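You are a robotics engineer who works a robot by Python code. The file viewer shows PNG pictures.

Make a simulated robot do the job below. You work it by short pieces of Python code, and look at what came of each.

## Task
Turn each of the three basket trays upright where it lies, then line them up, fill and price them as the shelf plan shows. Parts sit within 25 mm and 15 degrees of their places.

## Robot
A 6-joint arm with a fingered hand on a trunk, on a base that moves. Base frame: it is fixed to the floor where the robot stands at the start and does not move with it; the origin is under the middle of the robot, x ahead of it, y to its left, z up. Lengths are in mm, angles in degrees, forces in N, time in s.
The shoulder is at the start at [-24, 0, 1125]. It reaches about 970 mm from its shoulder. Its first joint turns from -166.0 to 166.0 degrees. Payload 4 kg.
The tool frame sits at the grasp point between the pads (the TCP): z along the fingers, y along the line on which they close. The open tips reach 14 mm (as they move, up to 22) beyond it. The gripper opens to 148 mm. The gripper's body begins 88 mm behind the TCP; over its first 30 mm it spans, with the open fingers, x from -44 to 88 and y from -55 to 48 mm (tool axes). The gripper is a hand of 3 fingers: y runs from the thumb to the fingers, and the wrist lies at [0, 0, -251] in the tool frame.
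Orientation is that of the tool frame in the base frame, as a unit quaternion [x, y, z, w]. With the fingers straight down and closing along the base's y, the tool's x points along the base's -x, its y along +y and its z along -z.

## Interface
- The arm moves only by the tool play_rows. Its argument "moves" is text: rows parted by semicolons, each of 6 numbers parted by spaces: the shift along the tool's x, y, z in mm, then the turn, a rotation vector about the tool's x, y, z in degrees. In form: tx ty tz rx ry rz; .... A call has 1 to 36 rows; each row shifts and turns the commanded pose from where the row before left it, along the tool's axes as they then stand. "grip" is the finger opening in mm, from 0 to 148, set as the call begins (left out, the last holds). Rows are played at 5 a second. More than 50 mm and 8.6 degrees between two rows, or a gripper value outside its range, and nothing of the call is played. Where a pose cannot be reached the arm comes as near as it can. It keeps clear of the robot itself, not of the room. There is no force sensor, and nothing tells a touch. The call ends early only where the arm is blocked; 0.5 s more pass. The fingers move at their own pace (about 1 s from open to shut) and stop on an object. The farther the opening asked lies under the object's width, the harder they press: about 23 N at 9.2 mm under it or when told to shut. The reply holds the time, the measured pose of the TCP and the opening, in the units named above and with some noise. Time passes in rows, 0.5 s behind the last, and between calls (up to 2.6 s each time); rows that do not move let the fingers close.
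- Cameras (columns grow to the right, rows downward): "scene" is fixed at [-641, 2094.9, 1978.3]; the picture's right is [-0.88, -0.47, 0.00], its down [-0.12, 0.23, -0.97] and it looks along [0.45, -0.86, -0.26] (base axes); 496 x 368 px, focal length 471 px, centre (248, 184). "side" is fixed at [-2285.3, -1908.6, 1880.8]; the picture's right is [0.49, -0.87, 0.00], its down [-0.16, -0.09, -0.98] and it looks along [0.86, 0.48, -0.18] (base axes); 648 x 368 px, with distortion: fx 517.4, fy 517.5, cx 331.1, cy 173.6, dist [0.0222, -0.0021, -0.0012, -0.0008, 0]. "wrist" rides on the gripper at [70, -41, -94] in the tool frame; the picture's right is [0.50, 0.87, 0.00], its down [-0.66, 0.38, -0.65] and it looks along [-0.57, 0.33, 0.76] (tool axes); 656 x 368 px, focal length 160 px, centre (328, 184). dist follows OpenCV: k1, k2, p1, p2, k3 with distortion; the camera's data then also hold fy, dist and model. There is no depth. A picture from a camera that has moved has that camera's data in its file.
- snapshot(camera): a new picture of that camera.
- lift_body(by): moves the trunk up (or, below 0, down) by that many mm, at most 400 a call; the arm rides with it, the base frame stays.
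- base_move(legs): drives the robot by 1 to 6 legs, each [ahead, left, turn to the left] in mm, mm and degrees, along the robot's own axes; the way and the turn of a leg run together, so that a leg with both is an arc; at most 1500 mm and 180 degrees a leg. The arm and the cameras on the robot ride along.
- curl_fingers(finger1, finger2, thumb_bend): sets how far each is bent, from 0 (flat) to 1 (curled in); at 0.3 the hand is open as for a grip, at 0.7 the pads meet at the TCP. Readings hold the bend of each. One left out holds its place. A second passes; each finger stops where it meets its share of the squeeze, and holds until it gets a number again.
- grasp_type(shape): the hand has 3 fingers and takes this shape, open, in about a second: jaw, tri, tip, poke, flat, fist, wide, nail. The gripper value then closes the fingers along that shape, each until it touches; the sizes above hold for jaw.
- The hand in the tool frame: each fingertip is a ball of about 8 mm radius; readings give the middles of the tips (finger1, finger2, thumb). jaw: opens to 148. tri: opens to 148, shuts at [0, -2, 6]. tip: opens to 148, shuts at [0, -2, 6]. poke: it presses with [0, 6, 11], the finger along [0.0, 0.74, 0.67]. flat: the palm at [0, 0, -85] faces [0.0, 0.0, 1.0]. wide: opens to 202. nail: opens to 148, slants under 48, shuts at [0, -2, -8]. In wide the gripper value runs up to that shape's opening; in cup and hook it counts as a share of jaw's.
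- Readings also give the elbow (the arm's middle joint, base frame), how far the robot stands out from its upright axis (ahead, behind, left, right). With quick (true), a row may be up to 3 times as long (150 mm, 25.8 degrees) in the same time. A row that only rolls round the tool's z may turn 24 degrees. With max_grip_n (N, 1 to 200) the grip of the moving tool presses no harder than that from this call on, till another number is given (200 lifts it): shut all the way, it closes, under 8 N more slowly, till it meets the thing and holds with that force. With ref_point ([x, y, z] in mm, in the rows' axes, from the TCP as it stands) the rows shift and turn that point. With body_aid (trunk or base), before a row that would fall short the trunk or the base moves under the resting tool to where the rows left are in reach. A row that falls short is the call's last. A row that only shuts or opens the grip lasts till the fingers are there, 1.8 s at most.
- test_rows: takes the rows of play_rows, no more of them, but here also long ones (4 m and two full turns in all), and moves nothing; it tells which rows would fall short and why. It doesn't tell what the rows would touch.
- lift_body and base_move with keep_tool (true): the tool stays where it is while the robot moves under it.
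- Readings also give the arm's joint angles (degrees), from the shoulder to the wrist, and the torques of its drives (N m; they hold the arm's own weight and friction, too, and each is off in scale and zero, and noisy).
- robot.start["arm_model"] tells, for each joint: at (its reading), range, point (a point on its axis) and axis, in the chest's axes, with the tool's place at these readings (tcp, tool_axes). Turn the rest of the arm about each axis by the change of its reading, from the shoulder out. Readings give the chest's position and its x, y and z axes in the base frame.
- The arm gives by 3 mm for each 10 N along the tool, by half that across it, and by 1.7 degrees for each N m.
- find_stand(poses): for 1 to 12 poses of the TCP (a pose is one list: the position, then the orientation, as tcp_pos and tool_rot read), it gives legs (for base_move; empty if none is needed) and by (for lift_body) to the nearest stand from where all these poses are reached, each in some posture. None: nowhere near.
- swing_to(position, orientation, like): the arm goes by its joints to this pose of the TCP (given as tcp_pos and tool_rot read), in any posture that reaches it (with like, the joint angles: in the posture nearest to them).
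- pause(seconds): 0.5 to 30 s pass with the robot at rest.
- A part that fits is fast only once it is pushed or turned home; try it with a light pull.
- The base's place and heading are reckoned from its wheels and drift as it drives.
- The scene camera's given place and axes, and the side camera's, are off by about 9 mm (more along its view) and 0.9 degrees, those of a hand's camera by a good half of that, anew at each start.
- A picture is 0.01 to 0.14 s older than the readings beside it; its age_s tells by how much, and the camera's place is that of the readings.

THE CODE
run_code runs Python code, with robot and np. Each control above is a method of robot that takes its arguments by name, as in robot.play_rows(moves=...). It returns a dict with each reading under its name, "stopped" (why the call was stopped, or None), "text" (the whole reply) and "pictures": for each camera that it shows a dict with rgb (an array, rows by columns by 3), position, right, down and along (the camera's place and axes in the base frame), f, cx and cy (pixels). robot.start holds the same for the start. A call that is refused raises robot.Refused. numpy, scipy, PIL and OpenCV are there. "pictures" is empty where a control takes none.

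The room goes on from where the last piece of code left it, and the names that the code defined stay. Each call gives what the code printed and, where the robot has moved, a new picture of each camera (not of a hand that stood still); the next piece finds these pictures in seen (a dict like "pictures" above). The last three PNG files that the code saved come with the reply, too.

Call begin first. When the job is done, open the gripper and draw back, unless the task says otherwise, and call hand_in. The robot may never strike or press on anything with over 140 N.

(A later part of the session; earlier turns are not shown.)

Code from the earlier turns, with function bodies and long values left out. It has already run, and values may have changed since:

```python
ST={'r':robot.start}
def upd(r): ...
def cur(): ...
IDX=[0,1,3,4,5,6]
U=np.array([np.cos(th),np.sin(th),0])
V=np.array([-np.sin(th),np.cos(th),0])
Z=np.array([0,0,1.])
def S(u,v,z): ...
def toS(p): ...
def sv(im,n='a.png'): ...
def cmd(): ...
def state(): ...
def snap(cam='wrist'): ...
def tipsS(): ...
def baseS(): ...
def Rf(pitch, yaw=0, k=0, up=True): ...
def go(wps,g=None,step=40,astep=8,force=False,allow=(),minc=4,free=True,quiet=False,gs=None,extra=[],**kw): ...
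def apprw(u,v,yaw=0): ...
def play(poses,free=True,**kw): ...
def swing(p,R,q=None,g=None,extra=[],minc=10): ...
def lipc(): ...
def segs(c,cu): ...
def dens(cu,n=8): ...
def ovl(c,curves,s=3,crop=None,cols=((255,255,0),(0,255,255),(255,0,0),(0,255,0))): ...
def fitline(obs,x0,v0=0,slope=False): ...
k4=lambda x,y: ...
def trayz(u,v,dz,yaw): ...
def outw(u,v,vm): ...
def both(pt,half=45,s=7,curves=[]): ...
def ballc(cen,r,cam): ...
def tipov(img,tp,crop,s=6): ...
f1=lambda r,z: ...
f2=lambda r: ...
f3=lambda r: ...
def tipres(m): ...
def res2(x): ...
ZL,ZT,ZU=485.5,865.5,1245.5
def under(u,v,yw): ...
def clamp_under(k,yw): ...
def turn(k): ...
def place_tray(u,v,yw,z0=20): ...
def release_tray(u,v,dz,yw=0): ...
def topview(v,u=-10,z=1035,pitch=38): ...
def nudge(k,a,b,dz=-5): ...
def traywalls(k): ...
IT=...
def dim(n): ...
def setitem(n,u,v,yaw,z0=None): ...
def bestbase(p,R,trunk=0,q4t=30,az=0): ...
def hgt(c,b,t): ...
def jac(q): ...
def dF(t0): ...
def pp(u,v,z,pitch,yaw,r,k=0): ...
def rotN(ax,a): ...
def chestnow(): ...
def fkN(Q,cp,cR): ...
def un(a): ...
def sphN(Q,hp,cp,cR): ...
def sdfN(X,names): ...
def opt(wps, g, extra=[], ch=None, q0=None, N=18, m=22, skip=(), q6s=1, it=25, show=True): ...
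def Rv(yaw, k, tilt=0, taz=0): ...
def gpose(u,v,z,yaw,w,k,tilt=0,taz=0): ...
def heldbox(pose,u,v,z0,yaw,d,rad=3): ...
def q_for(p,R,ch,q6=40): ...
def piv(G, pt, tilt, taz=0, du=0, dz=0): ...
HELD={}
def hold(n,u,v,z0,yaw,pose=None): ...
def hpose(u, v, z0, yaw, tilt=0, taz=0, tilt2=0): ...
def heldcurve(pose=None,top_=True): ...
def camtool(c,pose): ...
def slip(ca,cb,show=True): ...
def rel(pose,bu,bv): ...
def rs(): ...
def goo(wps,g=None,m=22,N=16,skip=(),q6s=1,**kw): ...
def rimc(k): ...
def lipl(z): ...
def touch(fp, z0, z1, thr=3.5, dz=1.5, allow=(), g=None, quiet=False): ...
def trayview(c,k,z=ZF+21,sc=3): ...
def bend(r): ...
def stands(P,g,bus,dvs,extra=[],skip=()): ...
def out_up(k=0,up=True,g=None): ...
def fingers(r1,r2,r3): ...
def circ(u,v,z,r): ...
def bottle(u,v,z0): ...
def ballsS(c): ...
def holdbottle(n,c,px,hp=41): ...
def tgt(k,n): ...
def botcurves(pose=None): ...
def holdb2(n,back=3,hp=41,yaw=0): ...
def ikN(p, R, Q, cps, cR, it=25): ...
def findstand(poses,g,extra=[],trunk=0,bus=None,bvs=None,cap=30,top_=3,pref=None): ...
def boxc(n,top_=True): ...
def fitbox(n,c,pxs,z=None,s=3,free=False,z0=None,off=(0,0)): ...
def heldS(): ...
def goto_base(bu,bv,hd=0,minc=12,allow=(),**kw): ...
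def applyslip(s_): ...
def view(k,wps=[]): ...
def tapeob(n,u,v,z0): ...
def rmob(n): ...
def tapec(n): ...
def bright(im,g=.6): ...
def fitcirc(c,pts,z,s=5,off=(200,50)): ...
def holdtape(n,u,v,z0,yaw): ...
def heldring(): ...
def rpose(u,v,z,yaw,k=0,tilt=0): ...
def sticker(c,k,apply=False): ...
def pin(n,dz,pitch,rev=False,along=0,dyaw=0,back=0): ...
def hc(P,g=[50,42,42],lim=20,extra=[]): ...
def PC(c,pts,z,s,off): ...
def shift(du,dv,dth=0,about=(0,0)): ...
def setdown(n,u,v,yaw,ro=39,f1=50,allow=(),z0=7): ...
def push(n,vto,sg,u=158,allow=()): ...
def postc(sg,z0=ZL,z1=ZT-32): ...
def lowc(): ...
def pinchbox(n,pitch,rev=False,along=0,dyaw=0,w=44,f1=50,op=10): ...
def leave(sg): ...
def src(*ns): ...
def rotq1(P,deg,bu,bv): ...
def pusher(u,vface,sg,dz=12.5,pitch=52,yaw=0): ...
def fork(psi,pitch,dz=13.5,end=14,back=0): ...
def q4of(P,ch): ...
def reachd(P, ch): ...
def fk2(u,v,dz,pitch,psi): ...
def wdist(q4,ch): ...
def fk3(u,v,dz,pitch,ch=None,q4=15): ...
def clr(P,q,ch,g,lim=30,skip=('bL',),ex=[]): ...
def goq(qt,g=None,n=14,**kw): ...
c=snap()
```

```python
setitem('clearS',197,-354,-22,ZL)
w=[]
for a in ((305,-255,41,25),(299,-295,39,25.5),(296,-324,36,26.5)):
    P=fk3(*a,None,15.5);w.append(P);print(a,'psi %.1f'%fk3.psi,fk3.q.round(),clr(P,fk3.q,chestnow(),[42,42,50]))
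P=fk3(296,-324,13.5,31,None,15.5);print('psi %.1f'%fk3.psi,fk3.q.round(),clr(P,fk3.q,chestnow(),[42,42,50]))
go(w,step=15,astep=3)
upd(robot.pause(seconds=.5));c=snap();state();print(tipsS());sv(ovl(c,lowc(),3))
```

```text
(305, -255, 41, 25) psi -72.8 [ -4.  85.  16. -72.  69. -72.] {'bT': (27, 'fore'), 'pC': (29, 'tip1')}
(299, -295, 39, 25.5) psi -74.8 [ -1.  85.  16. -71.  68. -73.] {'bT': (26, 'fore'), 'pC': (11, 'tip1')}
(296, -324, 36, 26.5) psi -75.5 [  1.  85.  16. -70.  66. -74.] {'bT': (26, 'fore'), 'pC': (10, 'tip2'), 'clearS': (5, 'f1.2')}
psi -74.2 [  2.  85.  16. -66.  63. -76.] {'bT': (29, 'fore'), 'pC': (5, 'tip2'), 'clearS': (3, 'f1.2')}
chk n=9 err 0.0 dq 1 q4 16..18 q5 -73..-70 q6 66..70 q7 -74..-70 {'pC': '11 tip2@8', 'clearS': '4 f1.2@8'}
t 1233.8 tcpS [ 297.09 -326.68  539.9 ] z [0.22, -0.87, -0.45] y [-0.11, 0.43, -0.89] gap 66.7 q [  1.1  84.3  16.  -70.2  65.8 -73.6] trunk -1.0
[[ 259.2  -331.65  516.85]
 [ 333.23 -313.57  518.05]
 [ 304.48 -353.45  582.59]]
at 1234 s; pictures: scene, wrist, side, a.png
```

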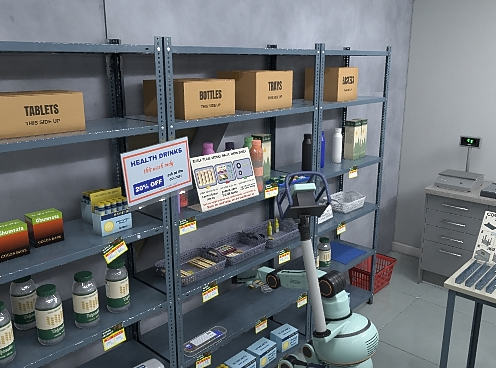

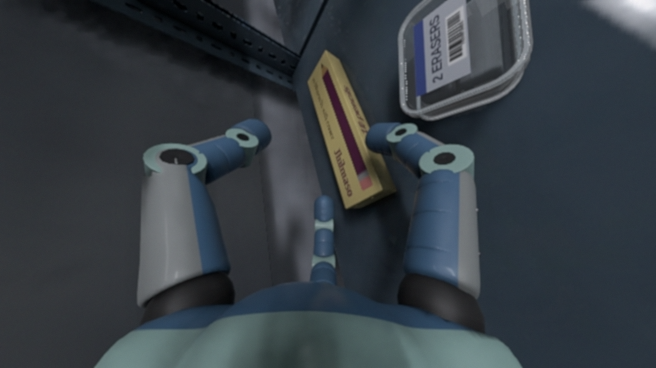

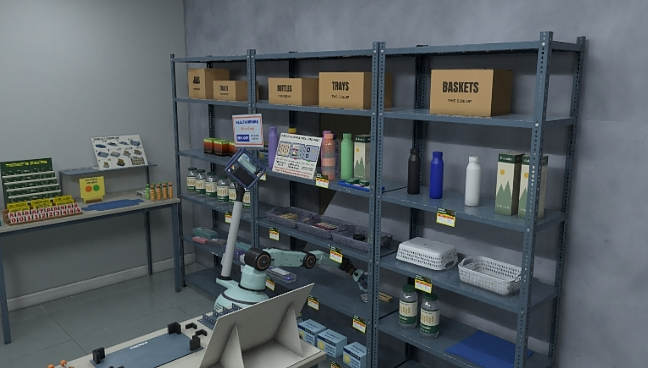

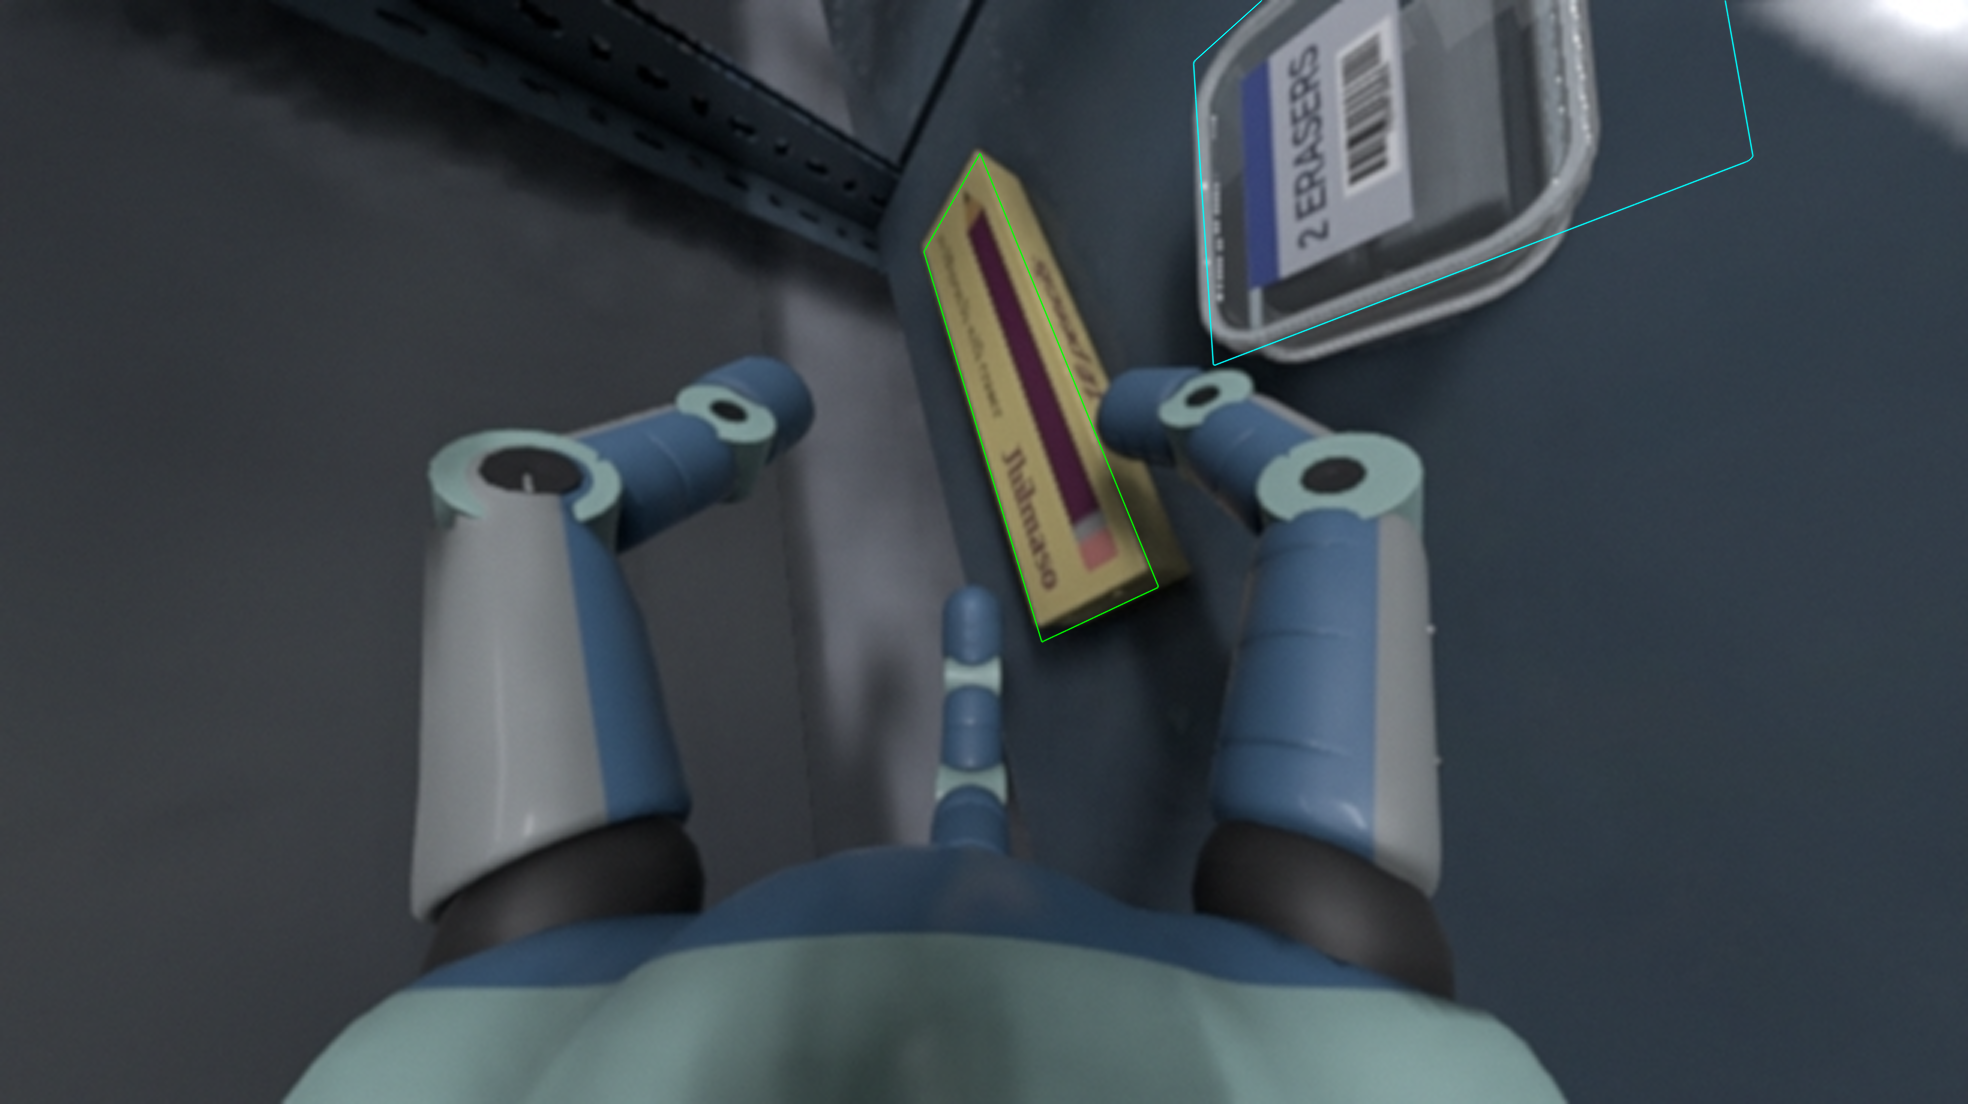

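```python
fitbox('pC',c,[(979,151),(1150,573),(1040,628),(922,243)])
fingers(40,42,50)
u=IT['pC'][0]+1.5
go([fk3(u,-325,25,29,None,15.5),fk3(u,-325,14.5,31,None,15.5)],step=7,astep=2,allow=('bL','clearS','pC'))
upd(robot.pause(seconds=.5));c0=snap();print(tipsS());state()
hold('pC',*IT['pC'][:2],ZL,IT['pC'][2])
fingers(31,26,50);print(tipsS(),rs());ca=snap();s1=slip(c0,ca)
sv(ovl(ca,[heldcurve()]+lowc(),3))
```

```text
pC [ 294.6 -388.6   89.2  178.    43. ] res 2.3
chk n=4 err 0.0 dq 2 q4 15..18 q5 -71..-66 q6 63..65 q7 -76..-73 {'bL': '2 f2.2@3', 'pC': '3 tip1@3', 'clearS': '4 f1.2@3'}
[[ 261.04 -333.44  495.69]
 [ 330.61 -313.4   494.23]
 [ 304.32 -358.48  556.36]]
t 1237.0 tcpS [ 295.31 -328.88  515.9 ] z [0.23, -0.83, -0.51] y [-0.14, 0.49, -0.86] gap 63.2 q [  2.1  84.1  17.4 -66.3  62.4 -75.4] trunk -1.0
[[ 265.5  -334.14  498.7 ]
 [ 319.77 -318.79  499.84]
 [ 304.29 -358.39  556.26]] [np.float64(34.182597911803015), np.float64(30.376471157789215), np.float64(50.60355718721758)]
slip n 29 shift [-1.7   2.31  0.95] turn [-3.58 -0.03  0.87]
at 1238 s; pictures: scene, wrist, side, a.png
```

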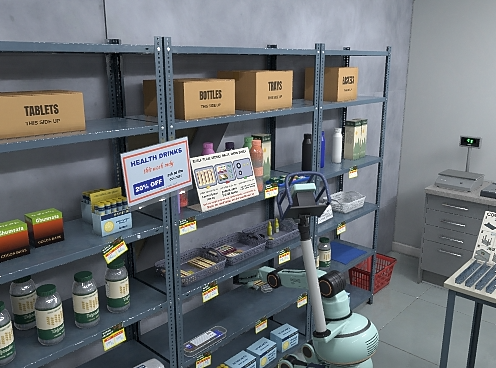

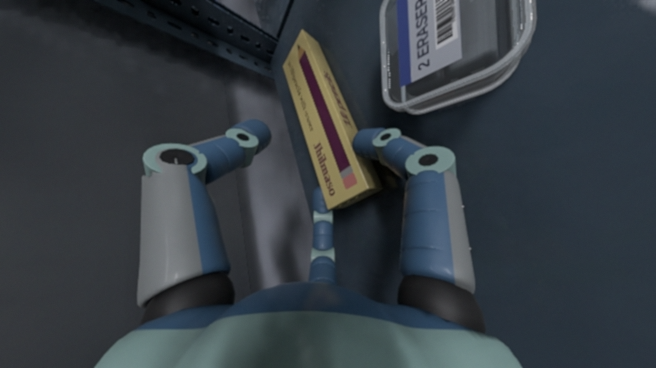

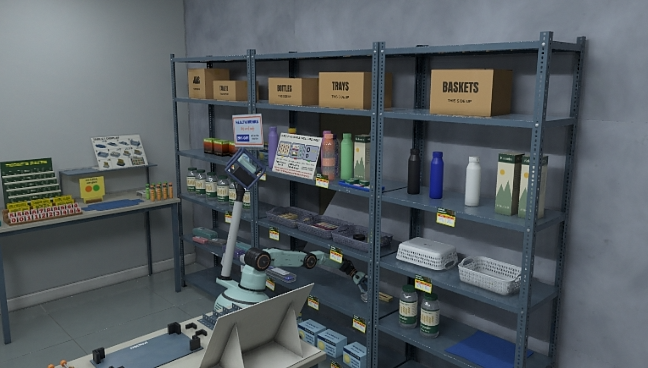

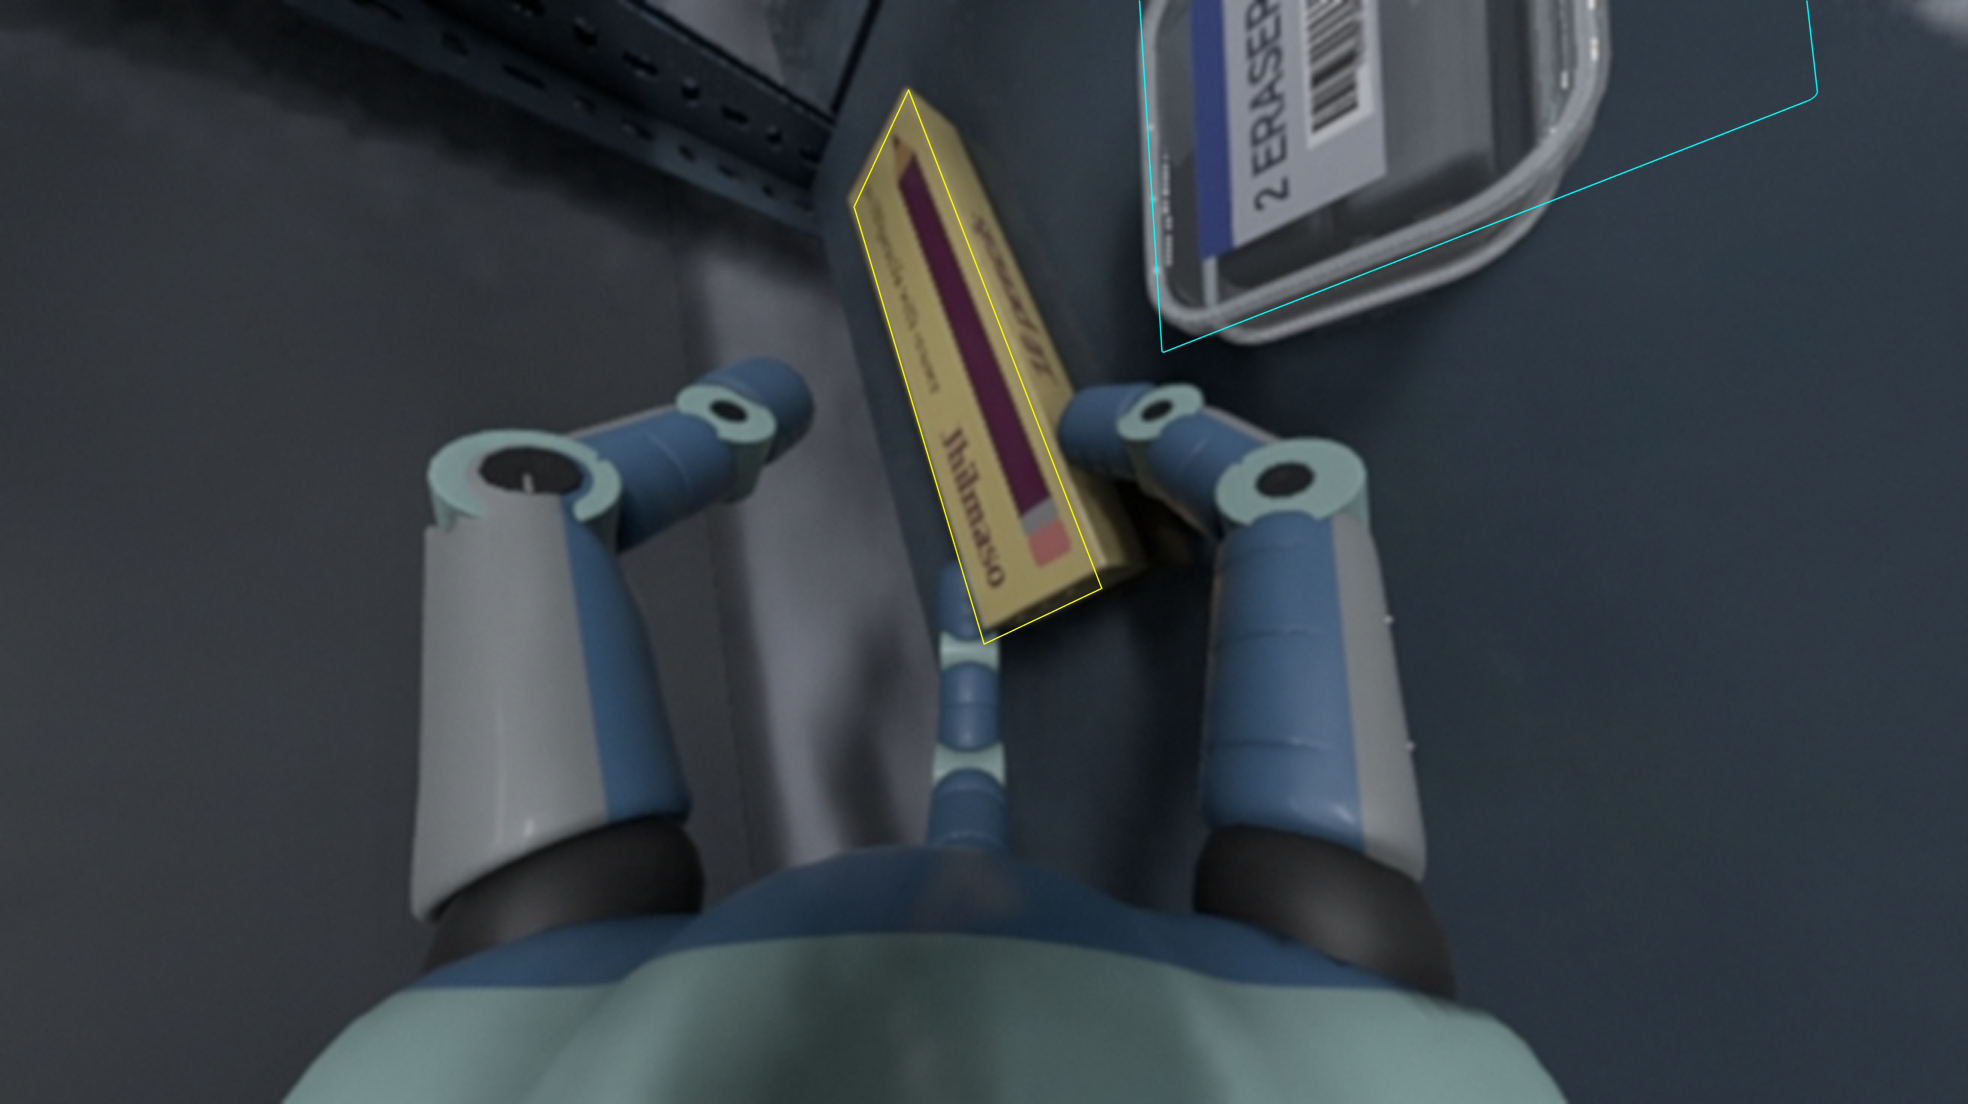

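```python
go([fk3(u,-325,18.5,30,None,15.5)],step=3,astep=1,allow=('bL','clearS'),quiet=True)
goto_base(-447,30,allow=('bL','clearS'))
upd(robot.pause(seconds=.5));cb=snap();state();print(heldS(),rs(),clr(cur(),np.array(ST['r']['joint angles'])[IDX],chestnow(),rs(),40,ex=HELD['ex']))
sv(ovl(cb,[heldcurve()]+lowc(),3))
```

```text
base [-447.55   28.01   -0.35]
t 1241.7 tcpS [ 291.38 -206.88  522.2 ] z [0.23, -0.83, -0.5] y [-0.14, 0.48, -0.87] gap 58.0 q [  1.9  82.2  21.  -68.1  62.1 -73.1] trunk -1.0
[ 290.8  -267.05  492.61   89.21] [np.float64(31.590504902581092), np.float64(31.13149530620076), np.float64(50.60355718721758)] {'bT': (17, 'fore'), 'clearS': (30, 'held')}
at 1242 s; pictures: scene, wrist, side, a.png
```

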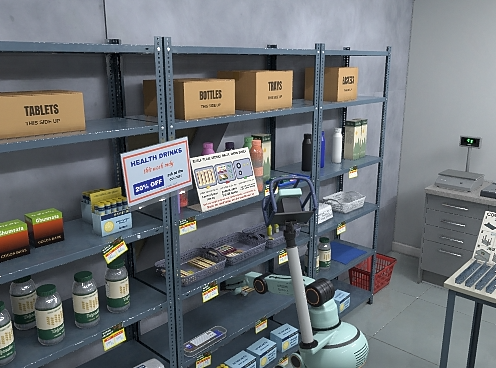

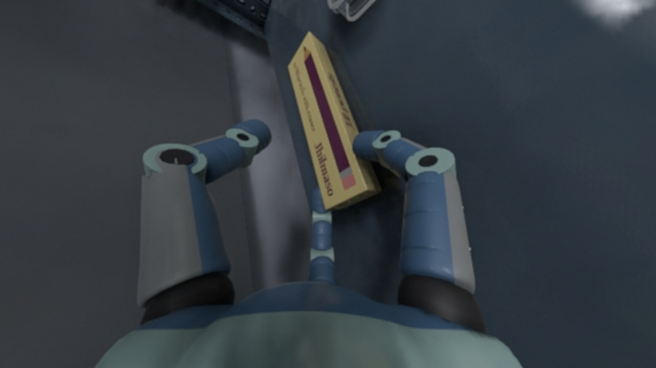

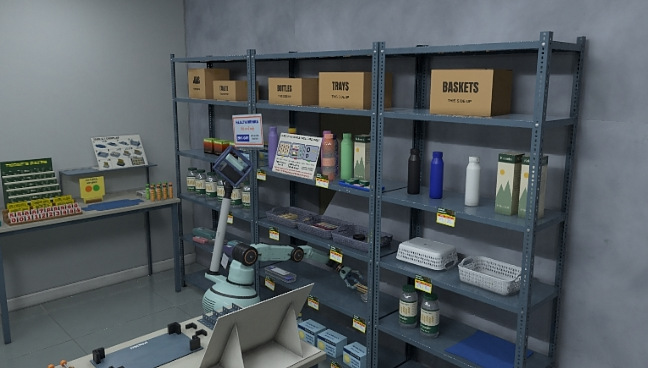

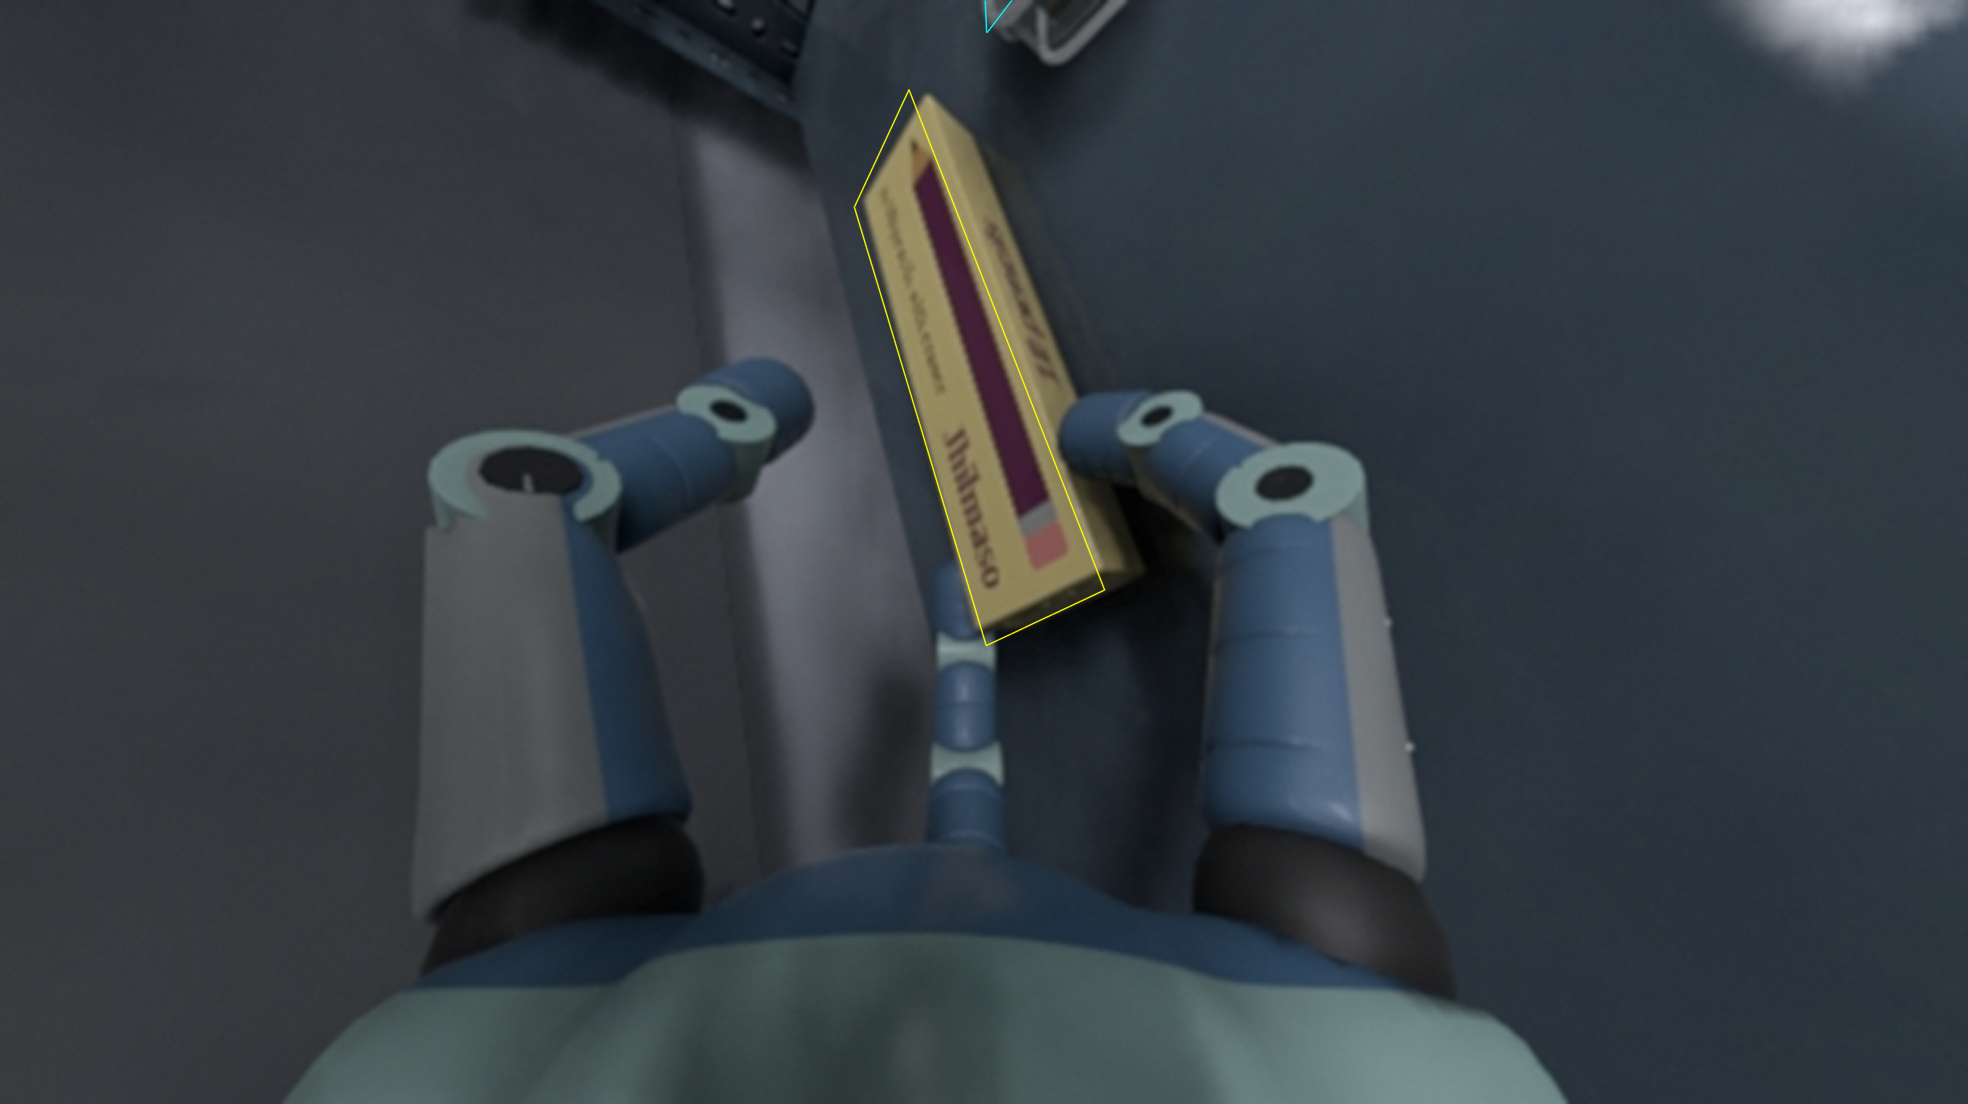

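```python
goto_base(-456,130,allow=('bL',))
goto_base(-630,200,allow=('bL',))
upd(robot.pause(seconds=.5));cb=snap();state();print(heldS(),rs(),clr(cur(),np.array(ST['r']['joint angles'])[IDX],chestnow(),rs(),40,ex=HELD['ex']))
sv(ovl(cb,[heldcurve()]+lowc(),3))
```

```text
base [-459.48  126.62   -0.05]
base [-628.62  206.8    -0.25]
t 1245.6 tcpS [110.18 -31.09 522.  ] z [0.23, -0.83, -0.5] y [-0.14, 0.48, -0.87] gap 58.4 q [  1.9  82.2  21.  -68.1  62.1 -73.1] trunk 0.0
[109.71 -91.24 492.38  89.26] [np.float64(31.590504902581092), np.float64(31.13149530620076), np.float64(50.60355718721758)] {}
at 1246 s; pictures: scene, wrist, side, a.png
```

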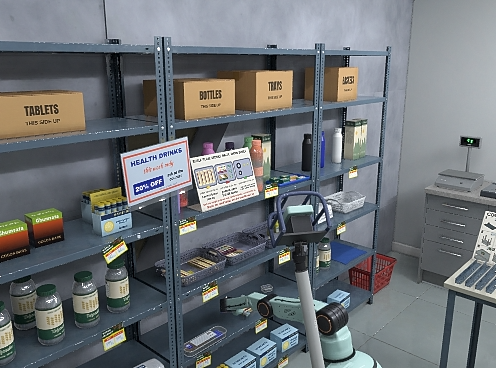

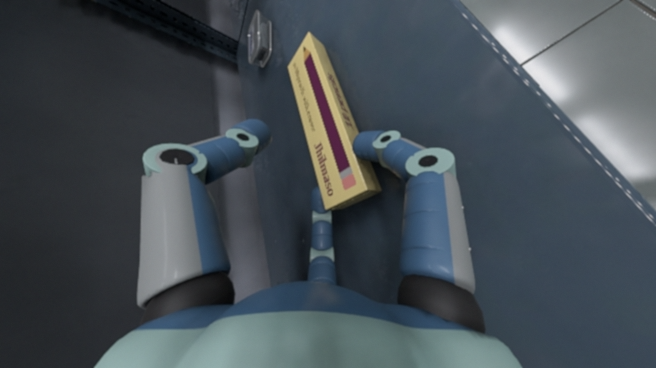

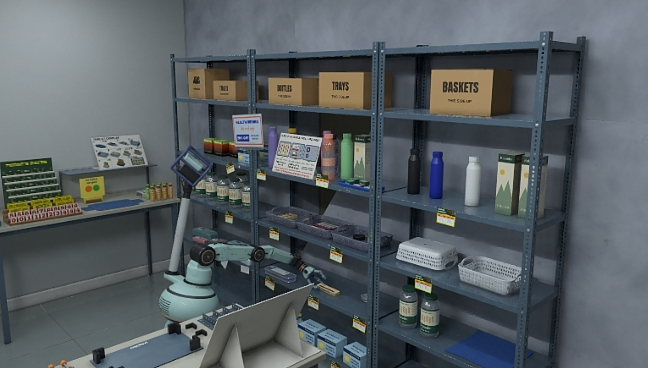

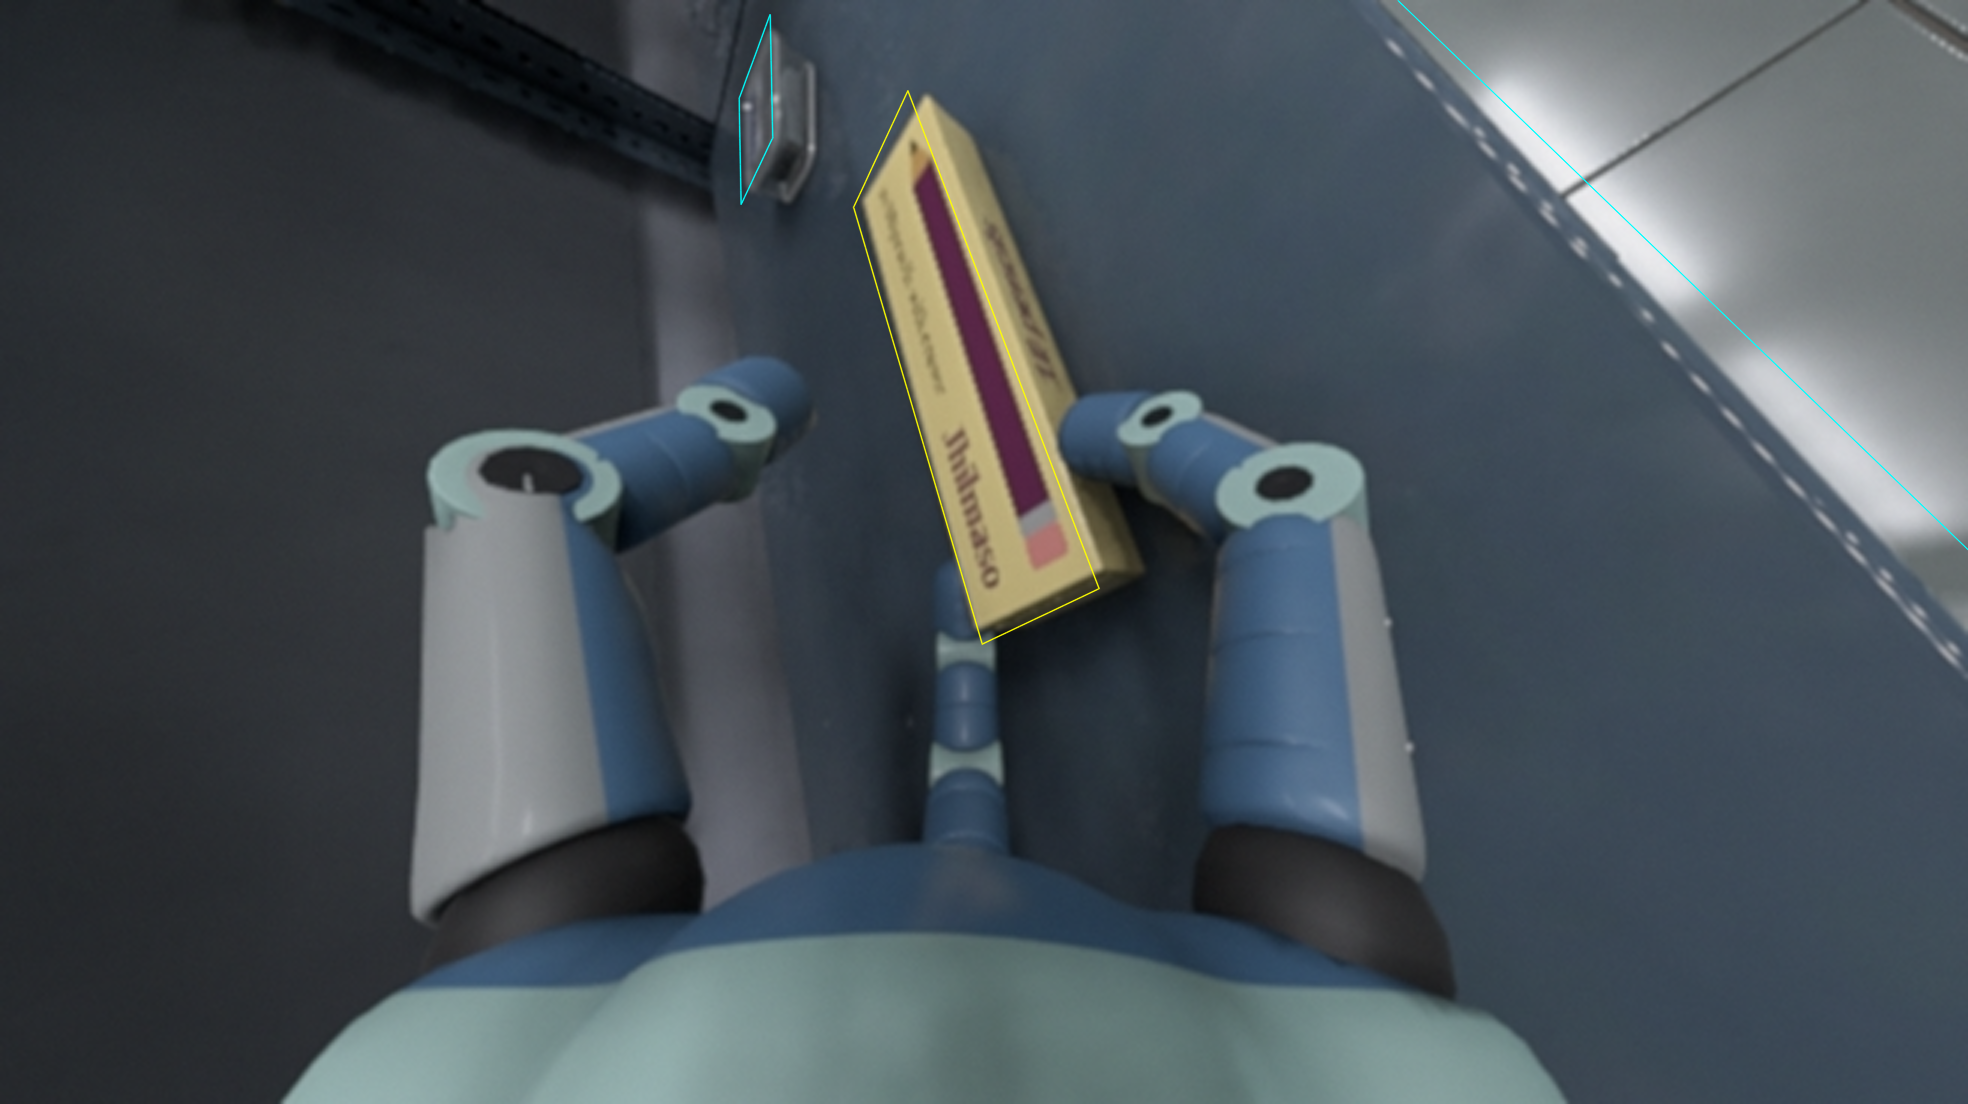

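```python
P_=PC(cb,[(1392,42),(1580,245),(1760,448),(1950,650)],ZL-1,3,(0,0));print(P_)
shift(P_[:,0].mean()-1,0)
h=heldS();print(h);P=cmd()
d=(39-h[0])*U+25*V
go([(P[0]+d-1*Z,P[1]),(P[0]+d-6*Z,P[1])],step=12,extra=HELD['ex'],allow=('bL',))
h=heldS();print(h)
fingers(41,42,50);HELD.clear();setitem('pC',h[0],h[1],h[3],ZL)
P=cmd();go([(P[0]+28*Z,P[1])],step=9,allow=('pC','bL'),quiet=True)
upd(robot.pause(seconds=.5));c=snap();state();sv(ovl(c,lowc(),3))
```

```text
[[  3.5  -75.02]
 [  4.23 -21.98]
 [  5.19  14.29]
 [  5.35  41.18]]
[106.14 -91.24 492.38  89.26]
chk n=7 err 0.0 dq 12 q4 21..61 q5 -81..-68 q6 57..62 q7 -73..-47 {'bL': '-0 held@6'}
[ 42.48 -67.73 486.48  89.26]
t 1250.8 tcpS [ 40.52  -7.89 543.1 ] z [0.23, -0.83, -0.5] y [-0.14, 0.48, -0.87] gap 64.4 q [  0.   61.8  63.5 -80.   57.6 -48.1] trunk 0.0
at 1251 s; pictures: scene, wrist, side, a.png
```

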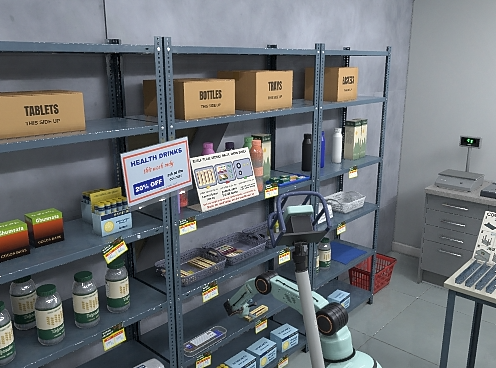

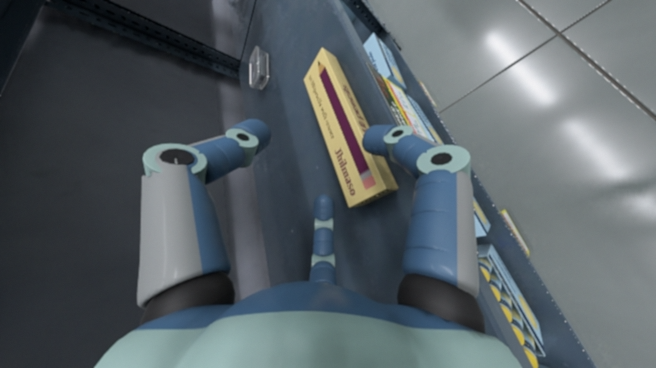

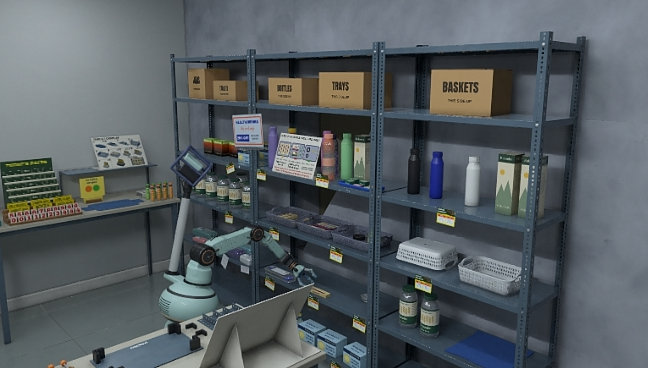

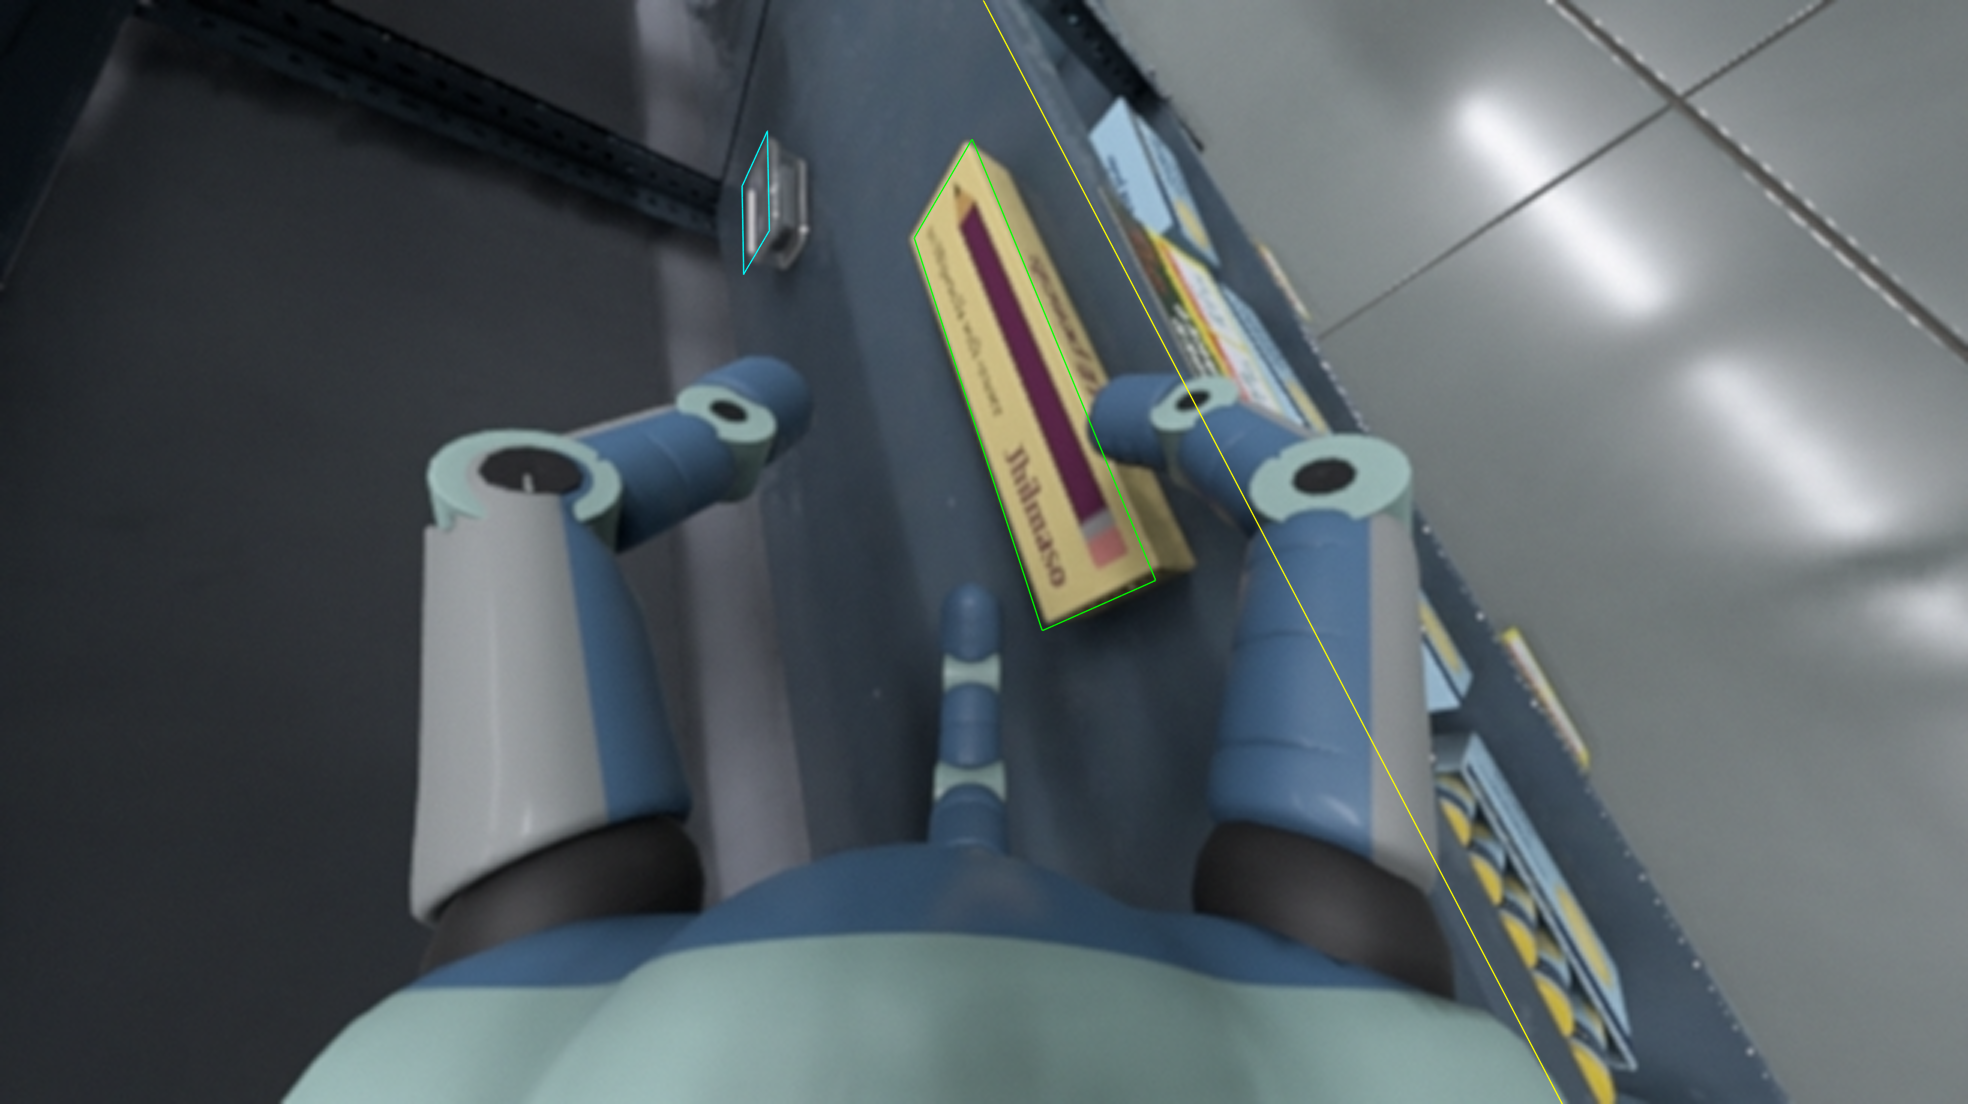

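```python
fitbox('pC',c,[(969,143),(1152,572),(1046,623),(910,237)])
P=cmd();go([(P[0]+30*Z-20*U,P[1])],step=15,quiet=True)
goo([(S(-70,130,600),Rf(62,-20,1,True))],N=12,m=25,g=88)
goto_base(-672,-68)
u,v,y=IT['pC']
H=gpose(u,v,ZL+38,y-90,44,1,tilt=13)
goo([gpose(u-40,v,ZL+55,y-90,44,1,tilt=20),H],N=12,m=20,step=25)
state();upd(robot.pause(seconds=.5));c=snap();sv(ovl(c,lowc(),3))
```

```text
pC [ 42.7 -69.4  90.2 178.   43. ] res 1.9
opt {} q [  0.  27.  72. -86.   6. -45.] [  4.  55. 112. -82.  57.  41.]
base [-668.43  -76.75   -0.45]
opt {'pC': '9 tip1@11.0'} q [ -1.  26.  60. -88.   7. -59.] [  4.  54. 113.  -1.  39.  42.]
t 1262.8 tcpS [ 31.68 -70.83 527.3 ] z [0.22, -0.0, -0.97] y [0.49, 0.87, 0.11] gap 88.1 q [ -1.2  54.4  59.   -0.8  39.7 -59. ] trunk 0.0
at 1263 s; pictures: scene, wrist, side, a.png
```

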